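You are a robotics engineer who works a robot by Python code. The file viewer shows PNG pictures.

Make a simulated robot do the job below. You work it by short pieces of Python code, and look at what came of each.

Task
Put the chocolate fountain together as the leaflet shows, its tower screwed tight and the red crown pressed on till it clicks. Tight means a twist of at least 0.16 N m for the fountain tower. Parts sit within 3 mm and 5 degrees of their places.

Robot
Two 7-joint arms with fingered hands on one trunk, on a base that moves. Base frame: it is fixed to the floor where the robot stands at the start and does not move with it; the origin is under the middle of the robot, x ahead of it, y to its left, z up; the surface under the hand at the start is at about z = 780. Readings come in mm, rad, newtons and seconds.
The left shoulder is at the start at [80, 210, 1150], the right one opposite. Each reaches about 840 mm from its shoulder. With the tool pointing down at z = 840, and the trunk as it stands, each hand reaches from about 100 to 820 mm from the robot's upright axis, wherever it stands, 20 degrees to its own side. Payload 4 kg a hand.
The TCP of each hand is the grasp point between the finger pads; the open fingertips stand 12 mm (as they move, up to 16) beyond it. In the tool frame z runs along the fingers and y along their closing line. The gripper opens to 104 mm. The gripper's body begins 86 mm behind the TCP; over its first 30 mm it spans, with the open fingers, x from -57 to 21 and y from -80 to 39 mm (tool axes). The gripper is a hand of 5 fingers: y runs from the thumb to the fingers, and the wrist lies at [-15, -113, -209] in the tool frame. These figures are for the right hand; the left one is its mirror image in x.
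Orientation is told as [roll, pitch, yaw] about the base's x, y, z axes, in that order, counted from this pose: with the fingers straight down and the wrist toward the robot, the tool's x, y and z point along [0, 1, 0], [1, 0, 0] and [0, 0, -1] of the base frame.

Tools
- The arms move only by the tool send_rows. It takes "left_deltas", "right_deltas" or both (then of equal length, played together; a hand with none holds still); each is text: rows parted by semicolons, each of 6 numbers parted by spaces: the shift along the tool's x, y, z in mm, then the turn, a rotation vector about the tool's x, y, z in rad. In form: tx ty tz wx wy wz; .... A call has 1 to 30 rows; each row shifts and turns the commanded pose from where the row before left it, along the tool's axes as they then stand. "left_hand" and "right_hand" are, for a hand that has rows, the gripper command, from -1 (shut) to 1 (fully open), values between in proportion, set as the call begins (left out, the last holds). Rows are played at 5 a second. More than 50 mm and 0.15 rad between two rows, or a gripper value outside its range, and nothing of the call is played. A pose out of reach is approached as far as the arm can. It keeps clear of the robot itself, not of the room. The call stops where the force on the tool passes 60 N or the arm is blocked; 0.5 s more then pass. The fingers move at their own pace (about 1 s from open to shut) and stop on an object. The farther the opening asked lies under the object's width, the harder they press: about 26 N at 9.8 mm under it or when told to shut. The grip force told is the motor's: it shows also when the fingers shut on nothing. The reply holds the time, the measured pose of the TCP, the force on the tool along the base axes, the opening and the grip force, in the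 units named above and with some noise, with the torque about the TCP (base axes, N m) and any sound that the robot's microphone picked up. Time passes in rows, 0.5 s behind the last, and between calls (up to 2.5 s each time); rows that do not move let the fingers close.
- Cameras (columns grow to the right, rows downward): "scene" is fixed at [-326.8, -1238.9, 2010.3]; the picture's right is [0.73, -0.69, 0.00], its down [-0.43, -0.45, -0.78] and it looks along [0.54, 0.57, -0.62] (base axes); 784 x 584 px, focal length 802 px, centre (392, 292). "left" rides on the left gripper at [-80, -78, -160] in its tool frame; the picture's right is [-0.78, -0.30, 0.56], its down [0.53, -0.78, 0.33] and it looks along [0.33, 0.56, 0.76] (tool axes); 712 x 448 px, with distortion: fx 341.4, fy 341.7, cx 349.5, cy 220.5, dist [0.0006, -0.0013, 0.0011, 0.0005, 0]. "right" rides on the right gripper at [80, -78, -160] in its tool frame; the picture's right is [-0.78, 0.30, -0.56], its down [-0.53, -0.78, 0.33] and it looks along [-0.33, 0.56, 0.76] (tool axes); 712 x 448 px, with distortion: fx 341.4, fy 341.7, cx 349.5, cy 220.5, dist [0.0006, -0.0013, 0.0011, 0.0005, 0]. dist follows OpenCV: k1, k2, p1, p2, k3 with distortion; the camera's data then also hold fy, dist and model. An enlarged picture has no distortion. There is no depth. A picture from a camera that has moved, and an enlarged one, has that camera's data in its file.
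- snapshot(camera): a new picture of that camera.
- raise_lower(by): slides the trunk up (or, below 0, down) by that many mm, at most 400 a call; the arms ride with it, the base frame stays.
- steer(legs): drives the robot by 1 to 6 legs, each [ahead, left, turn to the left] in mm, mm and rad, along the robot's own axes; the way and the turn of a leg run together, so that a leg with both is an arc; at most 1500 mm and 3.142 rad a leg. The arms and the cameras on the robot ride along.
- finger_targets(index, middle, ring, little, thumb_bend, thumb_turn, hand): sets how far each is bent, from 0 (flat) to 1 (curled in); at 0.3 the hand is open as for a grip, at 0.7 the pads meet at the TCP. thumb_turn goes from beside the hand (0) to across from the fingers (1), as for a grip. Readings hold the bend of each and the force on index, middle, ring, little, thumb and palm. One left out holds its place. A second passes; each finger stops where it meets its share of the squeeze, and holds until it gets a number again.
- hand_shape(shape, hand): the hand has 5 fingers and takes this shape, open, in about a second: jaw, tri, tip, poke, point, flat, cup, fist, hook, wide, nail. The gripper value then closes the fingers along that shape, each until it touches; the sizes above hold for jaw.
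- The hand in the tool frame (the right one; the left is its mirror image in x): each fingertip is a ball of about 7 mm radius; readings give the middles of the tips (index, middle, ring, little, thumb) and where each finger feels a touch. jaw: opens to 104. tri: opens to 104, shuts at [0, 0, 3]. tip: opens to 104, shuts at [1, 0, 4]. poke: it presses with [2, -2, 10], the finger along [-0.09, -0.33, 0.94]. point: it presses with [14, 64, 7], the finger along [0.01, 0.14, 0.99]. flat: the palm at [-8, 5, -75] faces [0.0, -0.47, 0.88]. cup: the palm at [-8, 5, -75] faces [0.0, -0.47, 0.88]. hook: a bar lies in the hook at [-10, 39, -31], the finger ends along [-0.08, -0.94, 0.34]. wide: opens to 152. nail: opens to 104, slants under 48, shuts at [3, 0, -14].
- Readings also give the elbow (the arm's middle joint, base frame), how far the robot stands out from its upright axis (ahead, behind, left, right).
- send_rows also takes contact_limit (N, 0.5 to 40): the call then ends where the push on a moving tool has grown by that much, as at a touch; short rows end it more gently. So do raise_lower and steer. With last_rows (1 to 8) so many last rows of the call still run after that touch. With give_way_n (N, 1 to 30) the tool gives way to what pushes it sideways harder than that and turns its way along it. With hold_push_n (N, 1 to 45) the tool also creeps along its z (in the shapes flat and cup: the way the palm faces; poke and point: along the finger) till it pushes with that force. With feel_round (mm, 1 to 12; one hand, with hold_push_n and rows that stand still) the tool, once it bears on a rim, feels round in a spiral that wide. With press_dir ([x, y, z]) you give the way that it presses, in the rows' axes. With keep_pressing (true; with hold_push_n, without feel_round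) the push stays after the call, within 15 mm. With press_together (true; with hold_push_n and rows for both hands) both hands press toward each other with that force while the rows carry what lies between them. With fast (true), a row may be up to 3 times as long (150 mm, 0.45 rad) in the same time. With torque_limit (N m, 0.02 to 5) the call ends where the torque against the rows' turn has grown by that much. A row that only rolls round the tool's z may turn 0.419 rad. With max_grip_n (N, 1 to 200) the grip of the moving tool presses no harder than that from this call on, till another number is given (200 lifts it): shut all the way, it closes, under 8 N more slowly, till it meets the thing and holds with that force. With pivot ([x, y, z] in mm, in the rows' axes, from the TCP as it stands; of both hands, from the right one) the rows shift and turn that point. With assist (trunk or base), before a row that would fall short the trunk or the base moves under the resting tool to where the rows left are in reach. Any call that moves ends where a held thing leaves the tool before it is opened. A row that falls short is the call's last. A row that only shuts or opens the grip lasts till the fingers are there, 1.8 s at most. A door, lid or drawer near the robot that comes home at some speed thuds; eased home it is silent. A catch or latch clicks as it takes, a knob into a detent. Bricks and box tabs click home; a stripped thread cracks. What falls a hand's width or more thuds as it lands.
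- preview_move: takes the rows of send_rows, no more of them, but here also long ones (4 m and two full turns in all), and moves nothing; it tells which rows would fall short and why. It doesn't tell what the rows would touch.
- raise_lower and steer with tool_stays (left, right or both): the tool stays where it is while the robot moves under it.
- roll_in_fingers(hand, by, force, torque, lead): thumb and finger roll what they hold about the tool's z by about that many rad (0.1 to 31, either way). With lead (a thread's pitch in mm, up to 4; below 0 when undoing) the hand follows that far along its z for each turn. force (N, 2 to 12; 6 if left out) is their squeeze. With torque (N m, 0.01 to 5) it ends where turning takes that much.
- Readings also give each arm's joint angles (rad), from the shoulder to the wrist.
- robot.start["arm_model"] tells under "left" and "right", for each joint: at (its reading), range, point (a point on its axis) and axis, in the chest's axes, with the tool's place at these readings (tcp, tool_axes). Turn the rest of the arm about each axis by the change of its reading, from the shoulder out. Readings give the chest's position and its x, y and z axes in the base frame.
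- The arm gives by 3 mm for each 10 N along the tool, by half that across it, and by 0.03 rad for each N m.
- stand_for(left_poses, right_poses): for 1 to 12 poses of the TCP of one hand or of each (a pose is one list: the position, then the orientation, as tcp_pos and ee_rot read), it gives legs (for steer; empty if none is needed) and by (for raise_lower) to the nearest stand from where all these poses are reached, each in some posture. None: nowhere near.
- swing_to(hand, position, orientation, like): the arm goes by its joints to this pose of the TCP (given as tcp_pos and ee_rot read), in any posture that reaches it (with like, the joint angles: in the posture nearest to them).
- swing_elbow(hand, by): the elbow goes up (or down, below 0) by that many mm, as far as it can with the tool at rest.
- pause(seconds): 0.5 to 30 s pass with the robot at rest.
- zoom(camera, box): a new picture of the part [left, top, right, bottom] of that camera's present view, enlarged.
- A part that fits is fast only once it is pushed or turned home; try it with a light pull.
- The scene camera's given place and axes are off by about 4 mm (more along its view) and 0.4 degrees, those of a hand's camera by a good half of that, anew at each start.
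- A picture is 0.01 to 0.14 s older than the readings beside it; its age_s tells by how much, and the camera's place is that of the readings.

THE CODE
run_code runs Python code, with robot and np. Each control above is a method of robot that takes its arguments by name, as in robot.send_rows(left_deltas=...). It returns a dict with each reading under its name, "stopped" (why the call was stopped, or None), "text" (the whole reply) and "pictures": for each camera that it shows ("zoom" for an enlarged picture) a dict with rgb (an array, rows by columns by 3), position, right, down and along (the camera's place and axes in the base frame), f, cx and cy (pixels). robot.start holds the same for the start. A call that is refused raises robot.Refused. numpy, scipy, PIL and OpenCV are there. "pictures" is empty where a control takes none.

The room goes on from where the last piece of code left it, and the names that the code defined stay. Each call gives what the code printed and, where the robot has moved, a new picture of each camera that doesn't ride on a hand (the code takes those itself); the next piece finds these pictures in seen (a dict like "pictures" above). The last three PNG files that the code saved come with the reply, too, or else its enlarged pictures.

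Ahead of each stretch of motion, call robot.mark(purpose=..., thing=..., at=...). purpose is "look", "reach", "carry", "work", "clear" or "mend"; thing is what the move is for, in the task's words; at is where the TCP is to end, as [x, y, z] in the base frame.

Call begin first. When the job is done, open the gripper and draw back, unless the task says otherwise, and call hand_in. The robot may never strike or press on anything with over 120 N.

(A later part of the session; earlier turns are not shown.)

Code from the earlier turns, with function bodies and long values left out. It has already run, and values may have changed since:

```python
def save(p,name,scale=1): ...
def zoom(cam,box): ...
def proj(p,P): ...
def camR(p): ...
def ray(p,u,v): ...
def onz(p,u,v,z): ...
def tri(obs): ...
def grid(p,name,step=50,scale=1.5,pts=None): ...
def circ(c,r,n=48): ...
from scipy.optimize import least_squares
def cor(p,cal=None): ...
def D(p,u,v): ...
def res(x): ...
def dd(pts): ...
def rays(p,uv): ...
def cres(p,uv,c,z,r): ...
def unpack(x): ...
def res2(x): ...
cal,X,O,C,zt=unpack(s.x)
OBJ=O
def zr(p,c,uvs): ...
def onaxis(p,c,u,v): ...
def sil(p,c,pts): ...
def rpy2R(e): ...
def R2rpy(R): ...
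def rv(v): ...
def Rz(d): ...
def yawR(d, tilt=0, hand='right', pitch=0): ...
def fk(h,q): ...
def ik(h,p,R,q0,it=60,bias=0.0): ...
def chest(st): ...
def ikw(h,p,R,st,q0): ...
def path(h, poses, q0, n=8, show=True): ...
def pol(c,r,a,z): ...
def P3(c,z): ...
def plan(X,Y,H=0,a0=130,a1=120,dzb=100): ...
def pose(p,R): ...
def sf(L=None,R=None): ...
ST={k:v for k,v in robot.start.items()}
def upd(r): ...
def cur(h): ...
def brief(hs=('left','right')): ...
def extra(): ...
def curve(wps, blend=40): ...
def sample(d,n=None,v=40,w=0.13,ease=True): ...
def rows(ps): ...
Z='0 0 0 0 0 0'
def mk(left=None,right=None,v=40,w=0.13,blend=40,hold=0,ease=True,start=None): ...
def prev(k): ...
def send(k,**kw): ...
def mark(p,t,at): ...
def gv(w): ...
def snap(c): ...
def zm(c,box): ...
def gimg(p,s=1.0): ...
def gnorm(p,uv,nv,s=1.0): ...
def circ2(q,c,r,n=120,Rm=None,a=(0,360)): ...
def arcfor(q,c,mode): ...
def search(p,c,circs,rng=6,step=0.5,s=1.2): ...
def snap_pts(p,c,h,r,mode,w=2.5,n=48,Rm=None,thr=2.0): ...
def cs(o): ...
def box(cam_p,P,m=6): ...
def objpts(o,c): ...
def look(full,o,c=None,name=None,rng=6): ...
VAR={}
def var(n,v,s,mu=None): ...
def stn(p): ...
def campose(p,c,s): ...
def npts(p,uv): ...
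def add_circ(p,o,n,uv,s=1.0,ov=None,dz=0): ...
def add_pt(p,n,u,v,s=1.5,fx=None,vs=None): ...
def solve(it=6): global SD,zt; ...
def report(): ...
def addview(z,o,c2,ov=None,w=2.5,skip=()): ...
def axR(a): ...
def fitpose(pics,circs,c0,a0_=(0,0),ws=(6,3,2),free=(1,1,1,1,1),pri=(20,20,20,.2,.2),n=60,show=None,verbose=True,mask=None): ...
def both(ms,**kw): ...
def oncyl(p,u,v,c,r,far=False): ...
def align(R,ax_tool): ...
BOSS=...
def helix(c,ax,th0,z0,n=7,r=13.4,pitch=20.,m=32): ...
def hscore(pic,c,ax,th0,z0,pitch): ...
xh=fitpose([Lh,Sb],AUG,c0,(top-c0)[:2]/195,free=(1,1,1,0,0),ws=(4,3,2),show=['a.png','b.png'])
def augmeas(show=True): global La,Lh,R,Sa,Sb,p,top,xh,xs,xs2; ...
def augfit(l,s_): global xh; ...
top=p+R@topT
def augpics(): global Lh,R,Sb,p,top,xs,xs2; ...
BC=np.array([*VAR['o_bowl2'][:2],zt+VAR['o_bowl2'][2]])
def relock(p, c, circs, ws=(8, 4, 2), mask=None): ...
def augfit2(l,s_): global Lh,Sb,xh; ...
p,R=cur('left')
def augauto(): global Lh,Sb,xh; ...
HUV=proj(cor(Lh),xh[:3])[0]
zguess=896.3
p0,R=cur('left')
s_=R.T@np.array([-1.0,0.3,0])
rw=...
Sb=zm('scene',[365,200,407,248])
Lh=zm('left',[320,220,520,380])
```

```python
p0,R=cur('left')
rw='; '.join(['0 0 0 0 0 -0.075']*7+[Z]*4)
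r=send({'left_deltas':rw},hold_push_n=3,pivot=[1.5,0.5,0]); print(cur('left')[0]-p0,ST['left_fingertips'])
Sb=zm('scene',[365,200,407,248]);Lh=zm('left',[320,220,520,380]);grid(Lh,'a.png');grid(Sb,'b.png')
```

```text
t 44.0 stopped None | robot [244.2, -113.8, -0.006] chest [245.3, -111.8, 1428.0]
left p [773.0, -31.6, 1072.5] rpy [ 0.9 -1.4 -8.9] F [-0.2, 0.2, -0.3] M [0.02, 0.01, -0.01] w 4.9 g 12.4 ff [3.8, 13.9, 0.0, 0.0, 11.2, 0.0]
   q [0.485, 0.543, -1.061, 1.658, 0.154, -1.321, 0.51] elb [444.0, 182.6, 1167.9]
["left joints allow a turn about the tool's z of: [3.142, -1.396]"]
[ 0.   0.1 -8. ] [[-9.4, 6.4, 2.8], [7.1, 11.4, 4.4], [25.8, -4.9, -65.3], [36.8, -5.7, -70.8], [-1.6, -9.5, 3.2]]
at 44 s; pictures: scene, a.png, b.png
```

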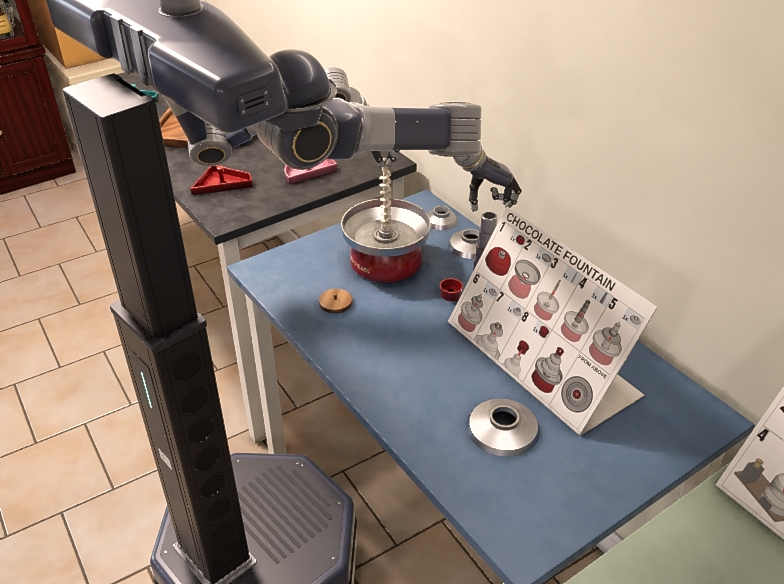

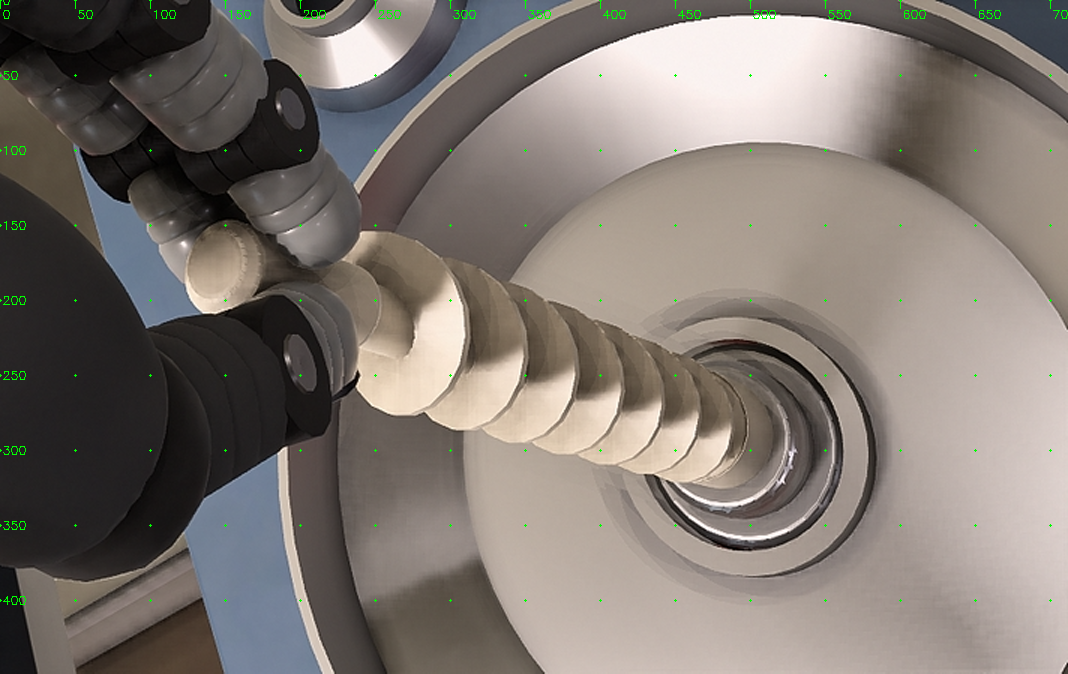

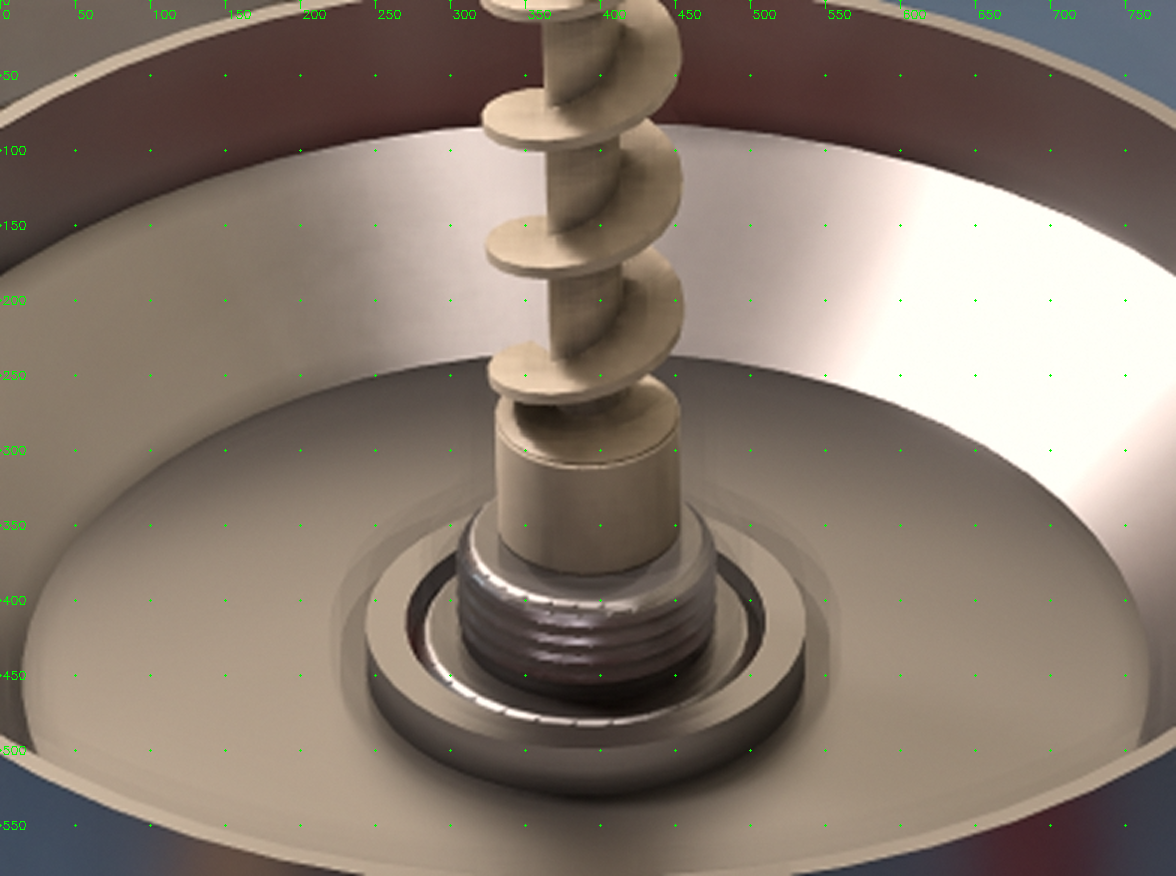

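```python
p0,R=cur('left')
r=send({'left_deltas':'; '.join([Z]*5)},hold_push_n=5); print(cur('left')[0]-p0,ST['left_fingertips'])
Sb=zm('scene',[365,200,407,248]);grid(cor(Sb),'b.png',50,1.5,[circ(P3(OBJ['base'],zt+100.8),12.5)])
```

```text
t 45.2 stopped None | robot [244.2, -113.8, -0.006] chest [244.5, -112.0, 1428.1]
left p [773.8, -33.9, 1070.1] rpy [ 1.  -1.7 -9. ] F [0.3, -0.7, 4.7] M [-0.03, 0.0, -0.01] w 4.9 g 11.7 ff [4.1, 14.3, 0.1, 0.0, 11.9, 0.0]
   q [0.485, 0.538, -1.061, 1.649, 0.15, -1.306, 0.508] elb [443.5, 179.8, 1166.6]
["left joints allow a turn about the tool's z of: [3.142, -1.396]"]
[ 0.8 -2.3 -2.4] [[-9.4, 6.4, 2.8], [7.1, 11.4, 4.4], [25.8, -4.9, -65.3], [36.8, -5.7, -70.8], [-1.6, -9.5, 3.2]]
at 45 s; pictures: scene, b.png
```

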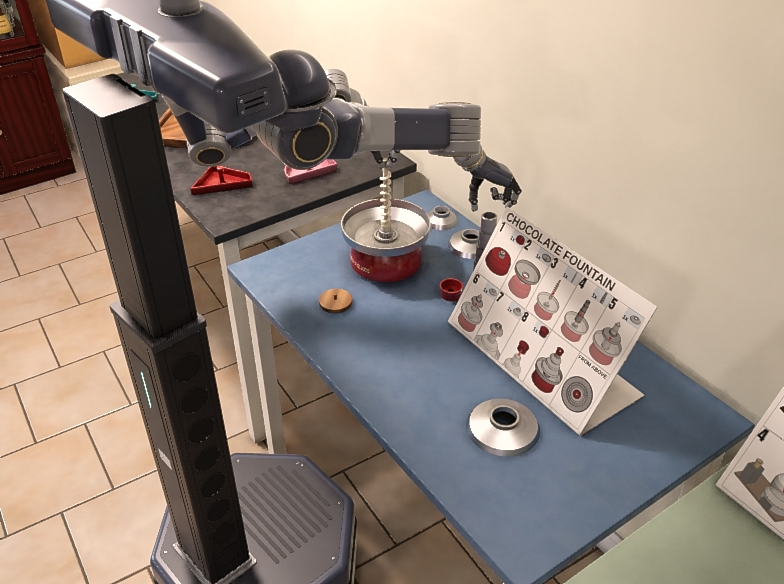

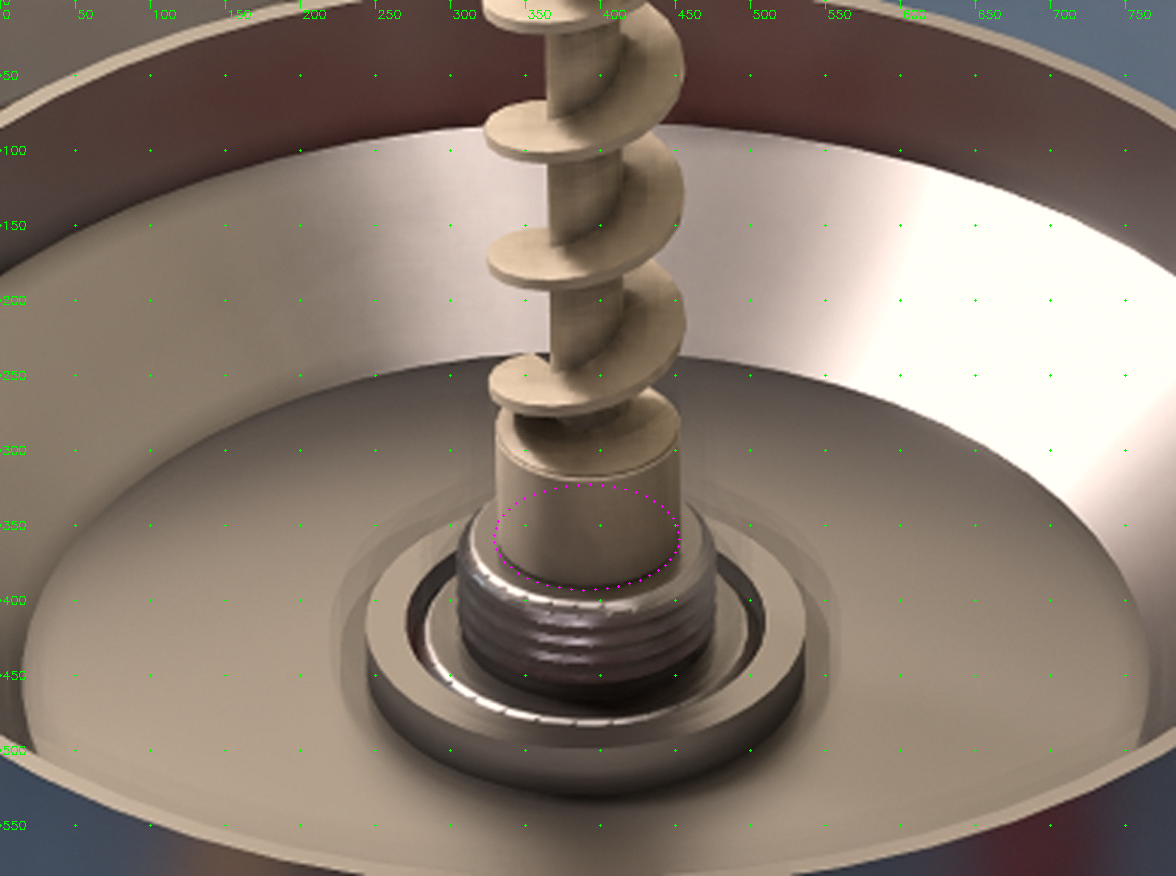

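```python
T=OBJ['tower'];RT=yawR(-30); gt=P3(T,957)-RT@[0,0.7,0]
PARK=(np.array([800,185,1105.]),yawR(-80))
mark('clear','auger',PARK[0])
r=send({'left_deltas':Z},left_hand=gv(44))
p,R=cur('left')
k=mk(left=[(p+[0,0,38],R),(p+[5,60,45],yawR(-25)),PARK],right=[(gt+[0,0,22],RT),(gt,RT)],v=40,blend=24);prev(k)
mark('reach','tower',gt)
r=send(k,left_hand=gv(66));print(gt)
L10=snap('left');R10=snap('right');grid(L10,'a.png',0);grid(R10,'b.png',0)
```

```text
t 47.5 stopped None | robot [244.2, -113.8, -0.006] chest [245.2, -111.8, 1428.0]
left p [773.9, -34.0, 1069.9] rpy [ 1.  -1.7 -9. ] F [0.3, 0.4, 0.1] M [0.02, 0.0, -0.01] w 44.4 g 0.1 ff [0.0, 0.0, 0.0, 0.0, 0.0, 0.1]
   q [0.485, 0.538, -1.061, 1.651, 0.148, -1.307, 0.508] elb [443.0, 178.8, 1165.3]
["left joints allow a turn about the tool's z of: [3.142, -1.396]"]
{'left_deltas': 12, 'right_deltas': 12}
every row is in reach
left fingertips at the last pose, as now bent (base frame): [[795.0, 157.0, 1099.0], [812.0, 160.0, 1099.0], [822.0, 197.0, 1160.0], [833.0, 202.0, 1165.0], [793.0, 217.0, 1100.0]]
right fingertips at the last pose, as now bent (base frame): [[940.0, -260.0, 953.0], [931.0, -275.0, 953.0], [884.0, -267.0, 1013.0], [877.0, -277.0, 1019.0], [868.0, -229.0, 954.0]]
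t 51.0 stopped None | robot [244.2, -113.8, -0.006] chest [246.3, -111.7, 1427.5]
left p [798.4, 187.6, 1101.9] rpy [ -0.6   0.  -79.8] F [0.1, 0.4, 0.2] M [-0.02, -0.01, -0.03] w 63.1 g 0.1 ff [0.1, 0.0, 0.0, 0.1, 0.0, 0.0]
   q [0.757, 1.028, -0.855, 0.902, 1.353, -1.634, -1.443] elb [495.3, 279.3, 1262.4]
right p [902.7, -249.0, 956.2] rpy [ -0.1  -0.1 -30.1] F [0.3, 0.4, 0.2] M [0.0, 0.02, 0.0] w 59.9 g 0.0 ff [0.0, 0.0, 0.0, 0.0, 0.0, 0.0]
   q [0.113, 1.19, -1.97, 0.686, 0.84, -0.901, 1.618] elb [597.4, -376.7, 1324.1]
["left joints allow a turn about the tool's z of: [0.873, -2.967]", "right joints allow a turn about the tool's z of: [0.524, -0.698]"]
[ 901.88843824 -249.66776634  957.        ]
at 51 s; pictures: scene, a.png, b.png
```

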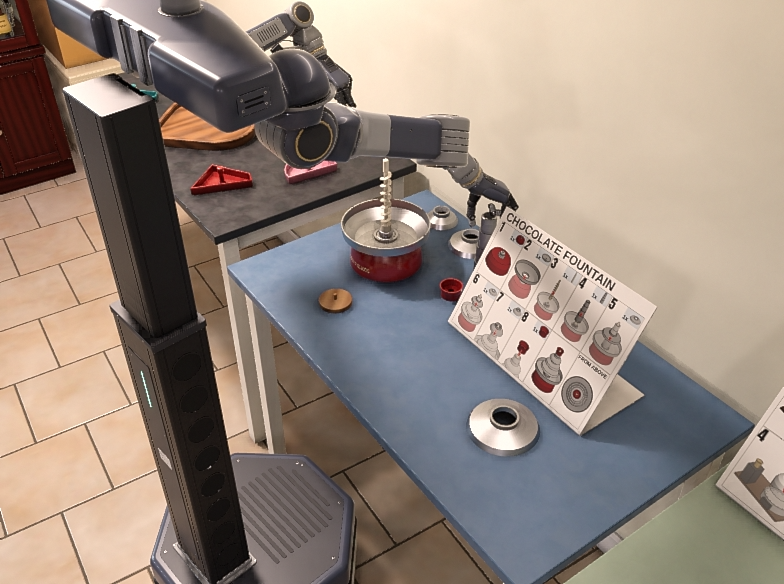

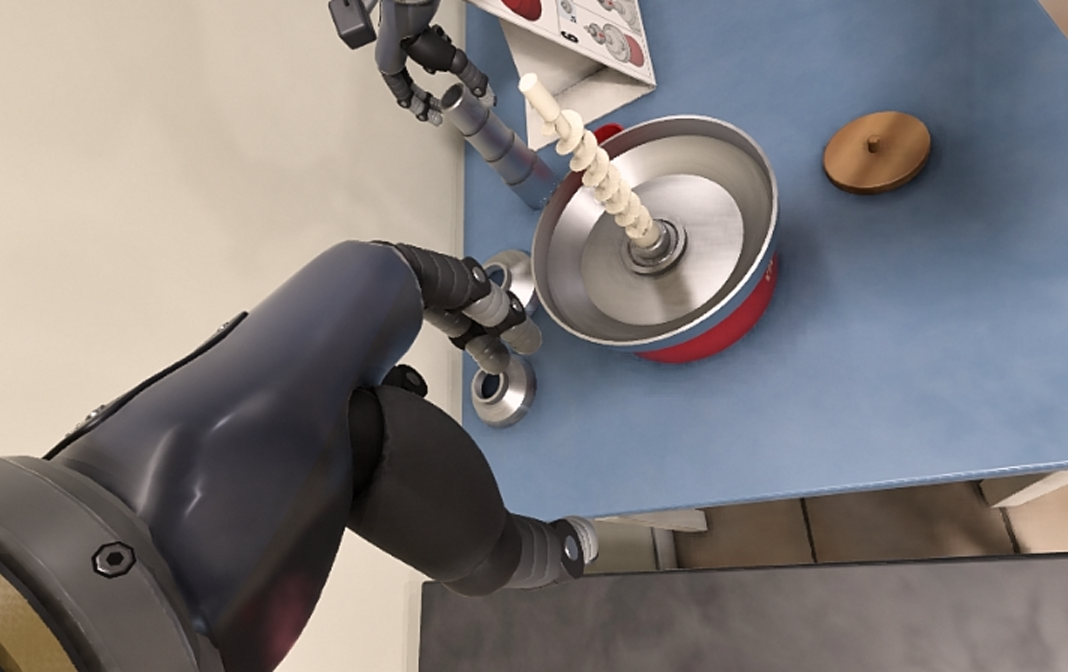

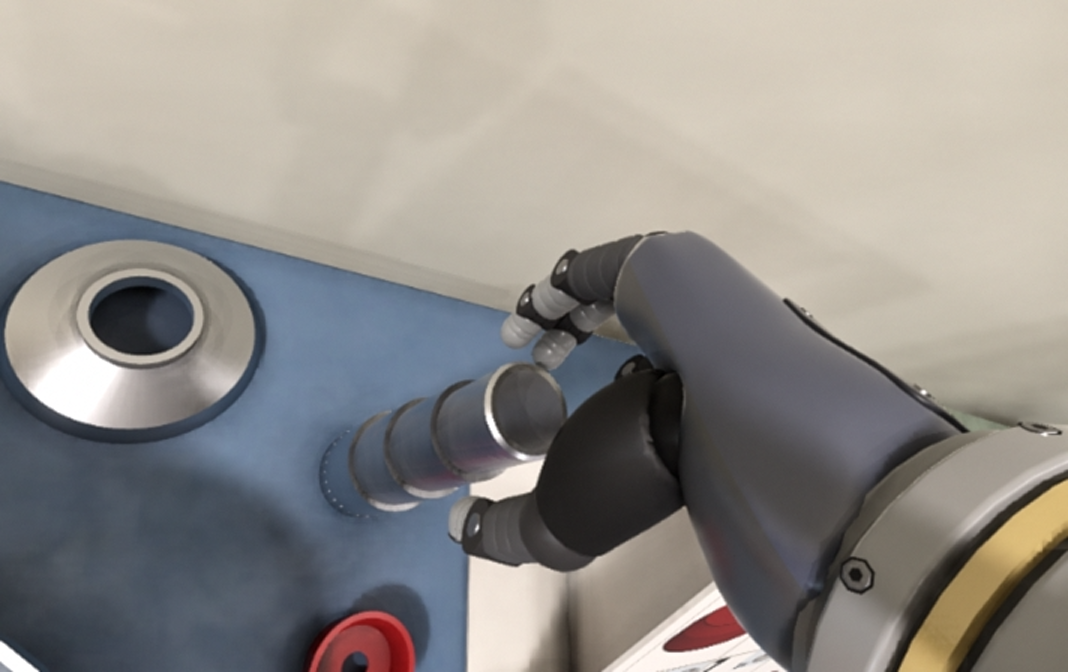

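```python
S10=snap('scene')
for full in (L10,):
    z,c2=look(full,'bowl',BC,rng=4); addview(z,'bowl',c2,ov='o_bowl2')
for full,o in [(L10,'tower'),(L10,'small'),(R10,'mid'),(R10,'tower')]:
    z,c2=look(full,o,rng=3);addview(z,o,c2)
solve(3);report();BC=np.array([*VAR['o_bowl2'][:2],zt+VAR['o_bowl2'][2]])
La=zm('left',[330,35,400,100]);grid(La,'a.png');Sa=zm('scene',[365,148,407,190]);grid(Sa,'b.png')
TOW=[(189.9,14.4,'all'),(150,21,'near'),(105.5,24,'near'),(61,27,'near'),(0,27,'near')]
Rt0=zm('right',[200,225,390,360]);p,R=cur('right');Rt0p=(p,R)
grid(cor(Rt0),'c.png',50,1.5,[circ(P3(OBJ['tower'],zt+h),r) for h,r,m in TOW])
mark('reach','tower',gt)
r=send({'right_deltas':Z},right_hand=-1,max_grip_n=20);print(ST['right_fingertips'])
```

```text
left bowl [775.2 -30.8 854. ] d [0.8 1.2] score 4.99
left tower [ 902.7 -247.4  779.1] d [0.2 2.6] score 3.89
left small [1012.2    5.   779.1] d [0.5 1.4] score 4.41
right mid [ 986.1 -129.8  779.1] d [-0.3 -0.6] score 5.36
right tower [ 902.5 -250.   779.1] d [0. 0.] score 2.49
scene [-0.6  3.3 -1.3] [-0.44 -0.32 -0.23] sd [1.4 1.3 1.5] [0.03 0.04 0.03]
left [ 1.6 -0.1  0.5] [ 0.21 -0.14  0.12] sd [0.8 0.6 1. ] [0.05 0.04 0.05]
right [ 1.2  3.  -3.4] [-0.14  0.21 -0.11] sd [0.8 0.6 1. ] [0.05 0.05 0.05]
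zt 779.0 [1.3]
o_small [1012.1    3.4] [0.5 0.4] | o_mid [ 986.8 -129.4] [0.4 0.4] | o_big [ 571.5 -600.9] [0.5 0.5] | o_bowl [ 569.1 -271.3] [0.4 0.4] | o_crown [ 798.5 -237.8] [0.4 0.4] | o_tower [ 902.8 -250.2] [0.4 0.4] | o_base [774.3 -32.9] [0.5 0.4] | o_auger [576.8 -69.4] [0.4 0.4] | p_pin [774.3 -32.8 894.7] [0.5 0.4 1.3] | p_auger [576.7 -69.5 986.3] [0.4 0.4 1.3] | o_bowl2 [774.7 -32.2  74.9] [0.4 0.4 0.2] | 
t 52.9 stopped None | robot [244.2, -113.8, -0.006] chest [246.5, -111.7, 1427.5]
right p [902.7, -249.0, 955.9] rpy [ -0.1  -0.1 -30.1] F [0.5, -0.7, -0.6] M [-0.02, -0.01, 0.01] w 29.1 g 19.8 ff [9.3, 8.8, 0.1, 0.0, 17.6, 0.0]
   q [0.113, 1.19, -1.97, 0.686, 0.84, -0.901, 1.62] elb [597.4, -376.7, 1324.1]
["right joints allow a turn about the tool's z of: [0.524, -0.698]"]
[[9.4, 21.3, 3.9], [-9.3, 21.0, 3.1], [-24.7, -6.6, -61.3], [-35.2, -8.0, -67.1], [-0.3, -22.5, 3.0]]
at 53 s; pictures: scene, a.png, b.png, c.png
```

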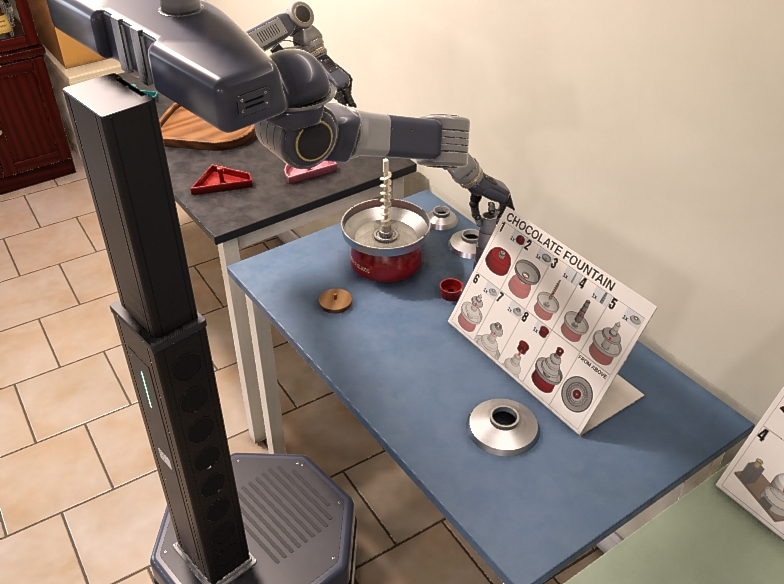

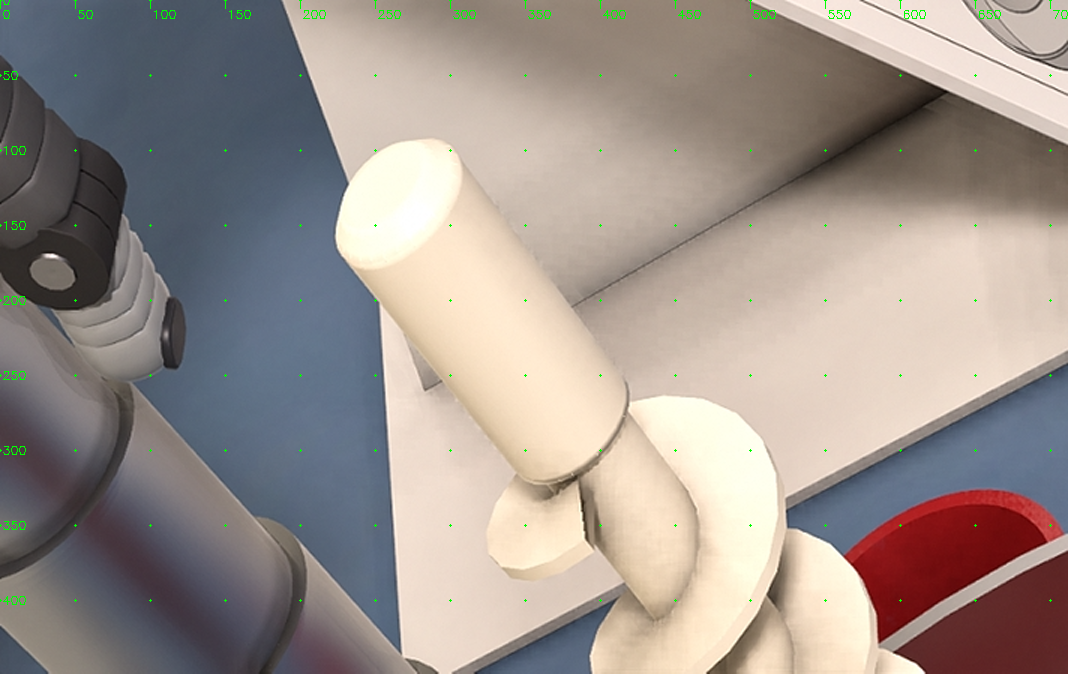

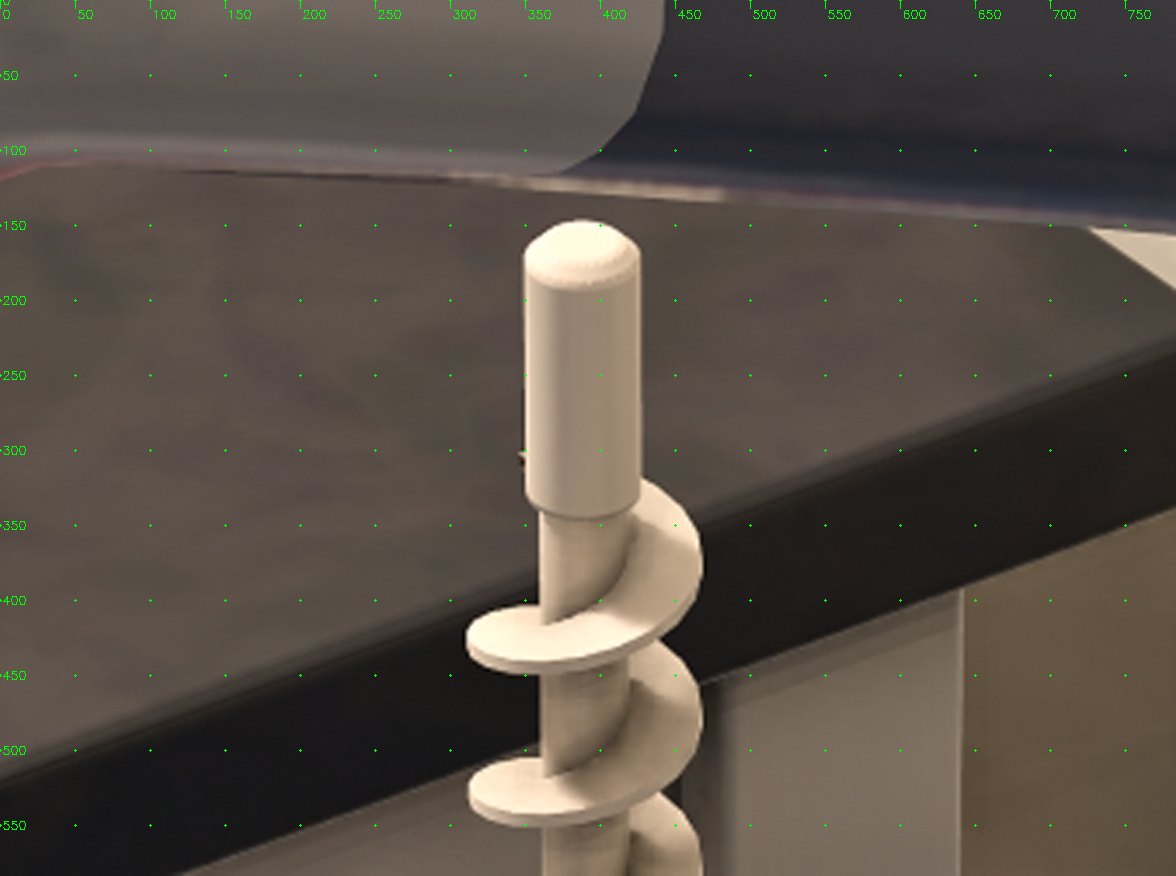

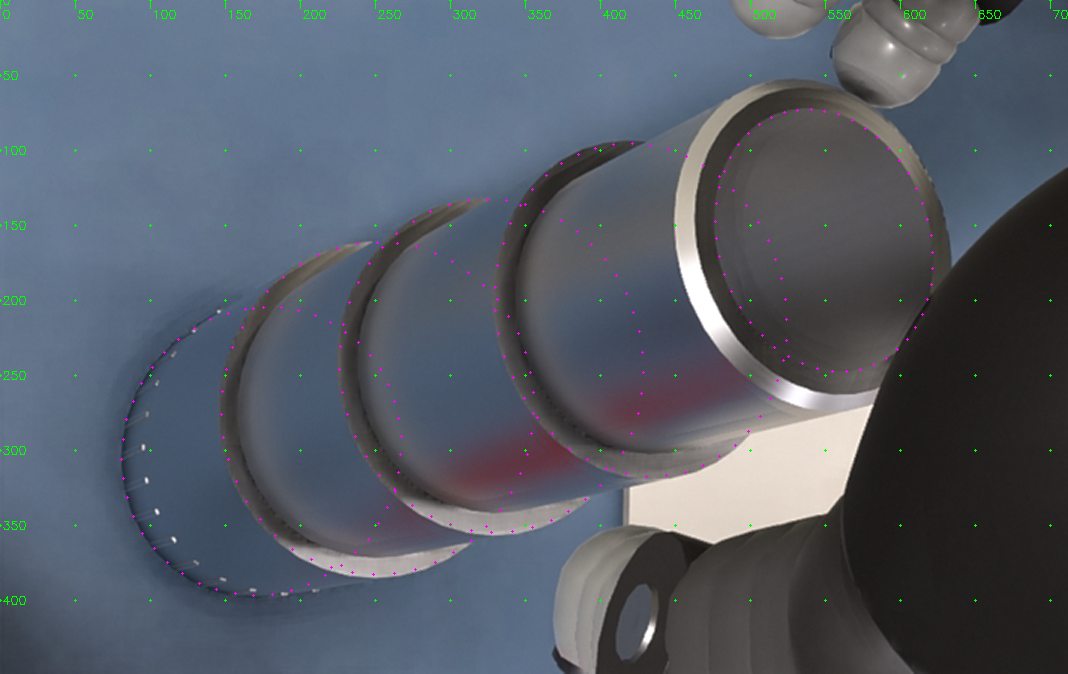

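```python
AT,e=tri([D(cor(La),385,185),D(cor(Sa),582,241)]);print('auger top',AT,e)
p,R=cur('right');botT=R.T@(P3(OBJ['tower'],zt)-p);ttopT=R.T@(P3(OBJ['tower'],zt+190)-p);print(botT,ttopT)
B=OBJ['base'];R2=align(Rz(115)@R,ttopT-botT);g=P3(B,1086)-R2@botT
k=mk(right=[(p+[0,0,20],R),(p+[-12,20,170],R),([g[0]+35,g[1]-65,1270],Rz(90)@R),(g+[0,0,8],R2),(g,R2)],v=42,w=.14,blend=40);prev(k)
path('right',[('s',p,R,(241,-112,0,277)),('a',p+[-12,20,170],R,(241,-112,0,277)),('b',g,R2,(241,-112,0,277)),('c',g-[0,0,205],R2,(241,-112,0,277)),('d',g-[0,0,205],Rz(-75)@R2,(241,-112,0,277)),('e',g-[0,0,205],Rz(-150)@R2,(241,-112,0,277))],ST['right_joint angles']);
```

```text
auger top [ 775.28593738  -32.47362298 1075.1771296 ] [0.1, 0.1]
[ -0.84016066   0.54942645 176.91704112] [ -1.03016054   0.73942642 -13.08276888]
{'right_deltas': 20}
every row is in reach
right fingertips at the last pose, as now bent (base frame): [[765.0, -13.0, 1261.0], [783.0, -14.0, 1262.0], [796.0, -44.0, 1326.0], [806.0, -46.0, 1332.0], [770.0, -57.0, 1262.0]]
r a err 0/0 [ 0.25  1.52 -1.86  1.1   0.98 -1.23  1.59] elb [ 609. -414. 1419.] wr [ 785. -185. 1335.]
r b err 0/0 [ 0.19  1.6  -1.45  1.11  1.9  -1.15 -0.62] elb [ 614. -397. 1434.] wr [ 778. -148. 1472.]
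r c err 0/0 [ 0.15  1.22 -1.6   0.97  1.78 -0.86 -0.85] elb [ 600. -383. 1326.] wr [ 778. -148. 1267.]
r d err 0/0 [ 0.04  1.3  -1.81  1.3   0.69 -1.08  1.42] elb [ 613. -352. 1351.] wr [ 664.  -68. 1267.]
r e err 0/0 [-0.51  1.26 -1.51  0.52  0.84 -1.72  2.21] elb [ 582. -199. 1335.] wr [ 712.   63. 1267.]
at 53 s; pictures: scene
```

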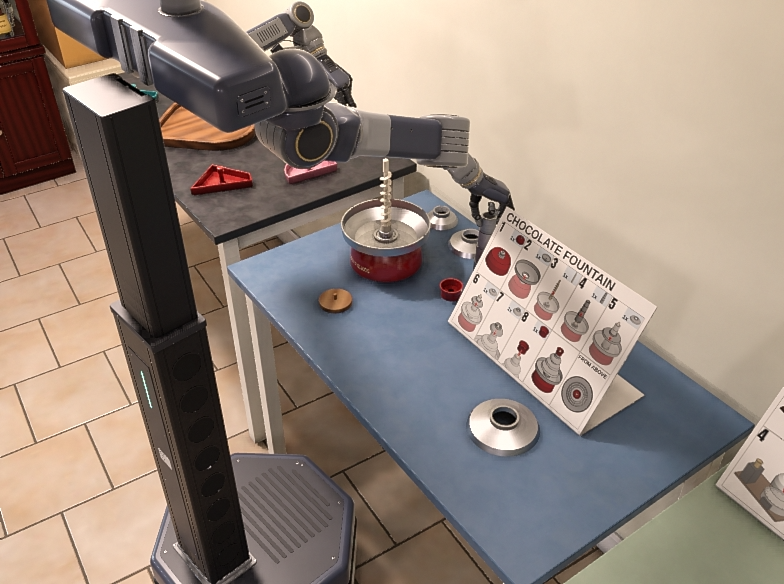

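```python
mark('carry','tower',[B[0],B[1],1050])
r=send(k);print(ST['right_fingertips'])
L11=snap('left');R11=snap('right');p,R=cur('right')
Rt1=zm('right',[200,225,390,360]);grid(cor(Rt1),'a.png',50,1.5,[circ(p+R@botT+[0,0,h],r) for h,r,m in TOW])
La=zm('left',[290,0,420,110]);grid(cor(La),'b.png',50,1.5,[circ(p+R@botT,27)])
Sa=zm('scene',[355,120,417,185]);grid(cor(Sa),'c.png',50,1.5,[circ(p+R@botT,27)])
```

```text
t 57.4 stopped None | robot [244.2, -113.8, -0.006] chest [246.5, -111.4, 1429.4]
right p [773.2, -33.8, 1265.0] rpy [ 0.  -0.3 84.9] F [-0.6, 0.1, -1.8] M [-0.01, 0.01, -0.01] w 28.6 g 20.5 ff [9.2, 8.8, 0.1, 0.0, 17.3, 0.0]
   q [0.194, 1.58, -1.407, 1.136, 1.857, -1.166, -0.593] elb [609.2, -400.3, 1428.3]
["right joints allow a turn about the tool's z of: [2.967, -1.047]"]
[[9.4, 21.3, 3.9], [-9.3, 21.0, 3.1], [-25.1, -4.1, -65.9], [-37.2, -5.9, -70.5], [-0.3, -22.5, 3.0]]
at 57 s; pictures: scene, a.png, b.png, c.png
```

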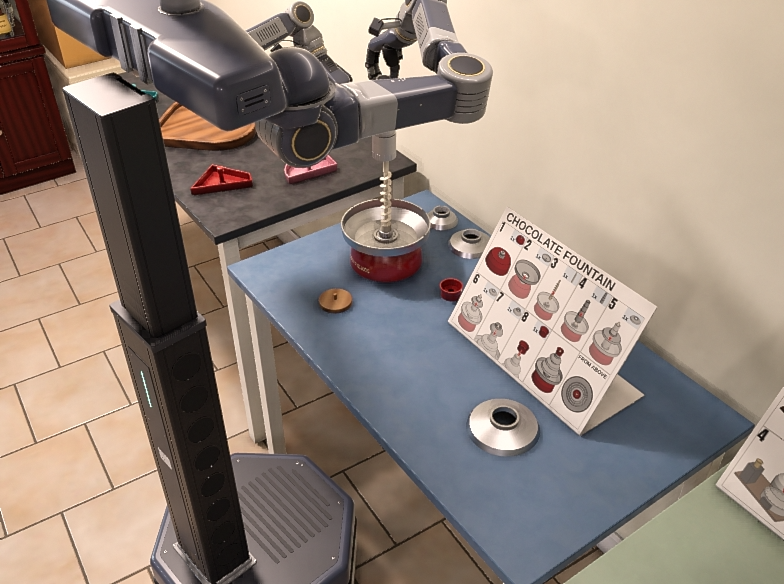

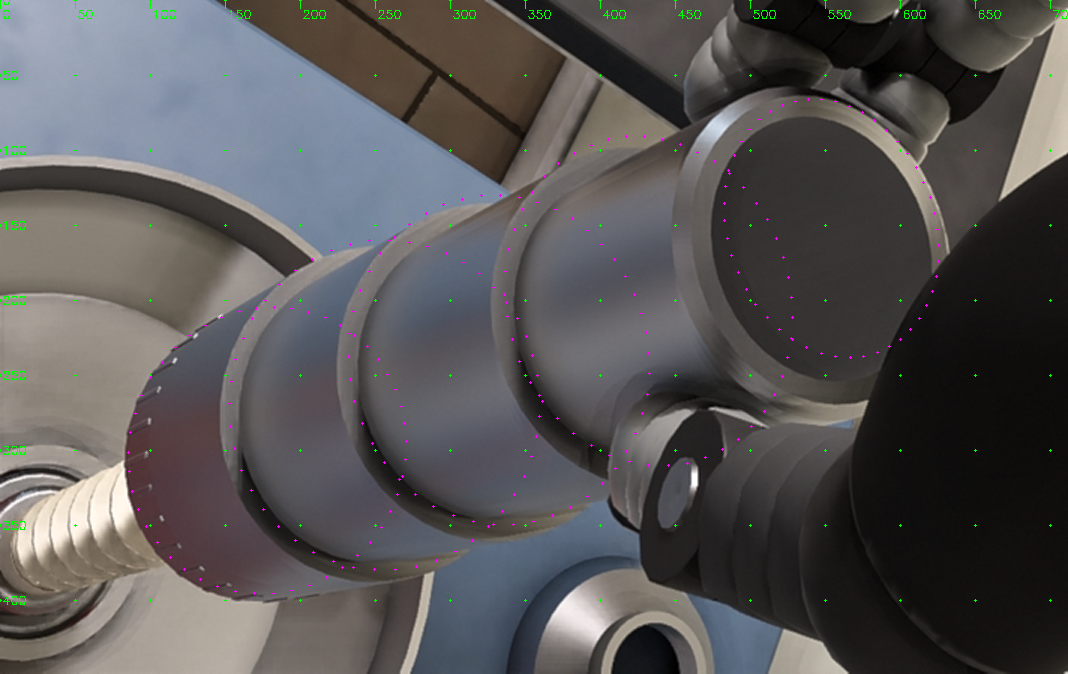

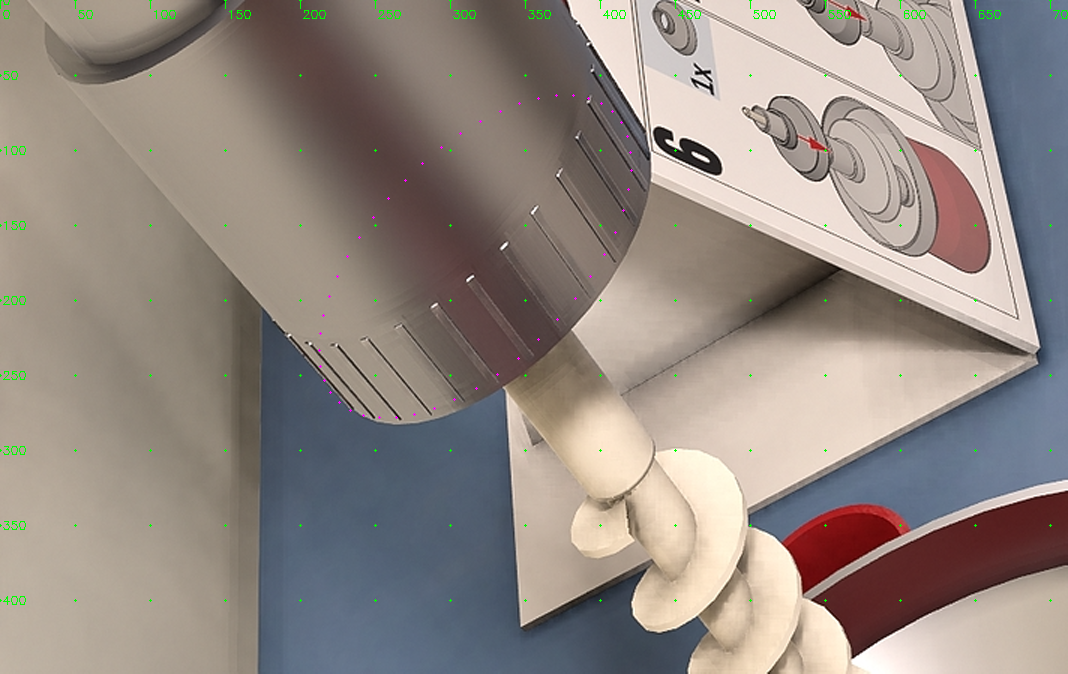

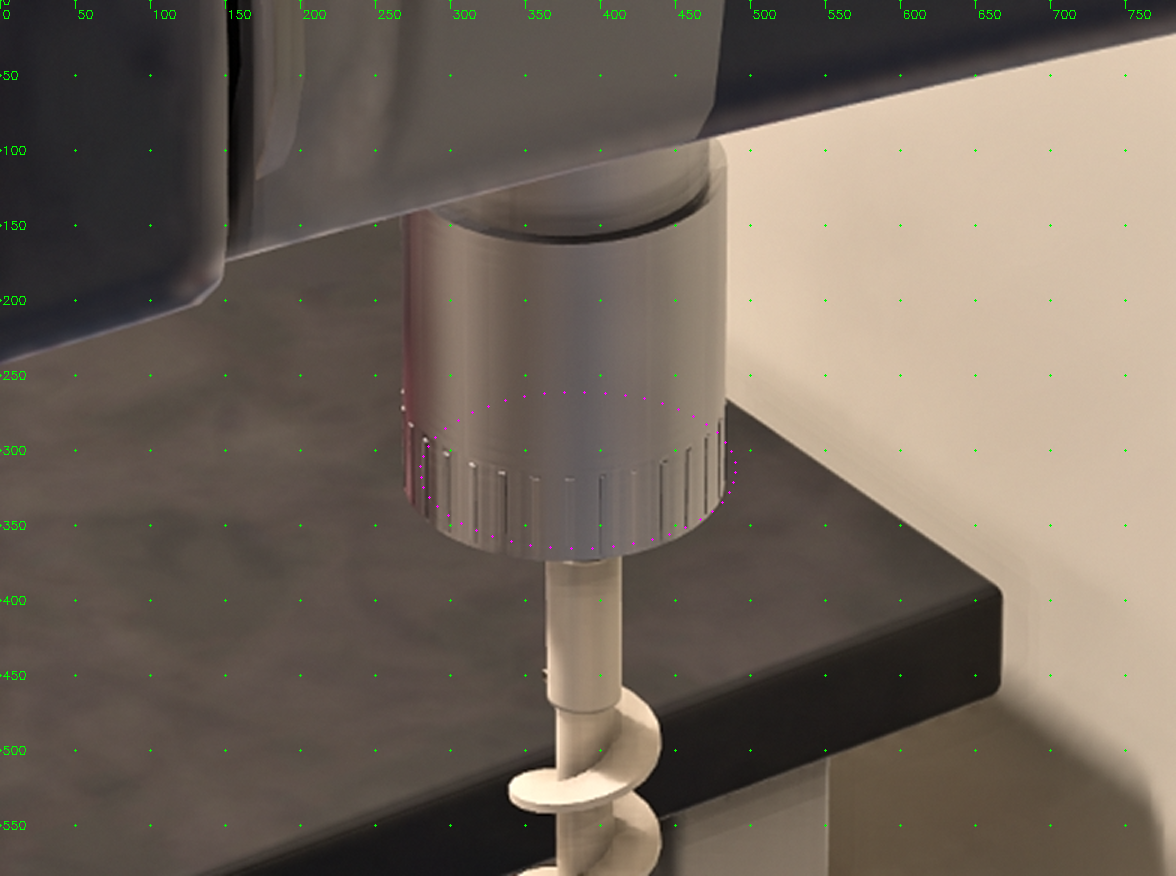

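```python
# refine the tower's circles on the picture taken while it stood
TOW2=[]
Rq=relock(Rt0,P3(OBJ['tower'],zt),[(189.9,14.4,'all')],ws=(3,2))
for h,r,m in [(150,21,'near'),(105.5,24,'near'),(61,27,'near'),(0,27,'near')]:
    uv=snap_pts(Rq,P3(OBJ['tower'],zt),h,r,m,4,60)
    s=least_squares(lambda x:np.r_[cres(cor(Rq),uv,OBJ['tower'],zt+x[0],x[1]),(x[0]-h)/1.0],[h,r],loss='cauchy');TOW2.append((s.x[0],s.x[1],'near'))
print(np.round([t[:2] for t in TOW2],1))
TOW2=[(189.9,14.4,'all')]+TOW2
b0=p+R@botT
c0,e=tri([D(cor(La),487,262),D(cor(Sa),565,478)]);print(c0,e)
t0=onz(cor(Rt1),*D(Rt1,822,247)[1:],c0[2]+190);print(t0,p+R@ttopT)
xt=fitpose([Rt1,La,Sa],{'right':TOW2,'left':[(0,27.2,'near'),(61,27.2,'near')],'scene':[(0,27.2,'near'),(61,27.2,'near')]},c0,(t0-c0)[:2]/190,ws=(6,4,3,2),show=['a.png','b.png','c.png'])
```

```text
[[151.2  21.4]
 [107.3  24.6]
 [ 59.8  26.9]
 [ -0.7  26.9]]
[ 772.3413224   -30.89957043 1086.40548872] [0.1, 0.1]
[ 774.13525927  -34.61971978 1276.40548872] [ 774.28471181  -33.23304122 1278.08696992]
fit c [ 772.2  -31.2 1086.3] tilt deg [ 0.59 -0.95] n 308 med 0.65
at 57 s; pictures: a.png, b.png, c.png
```

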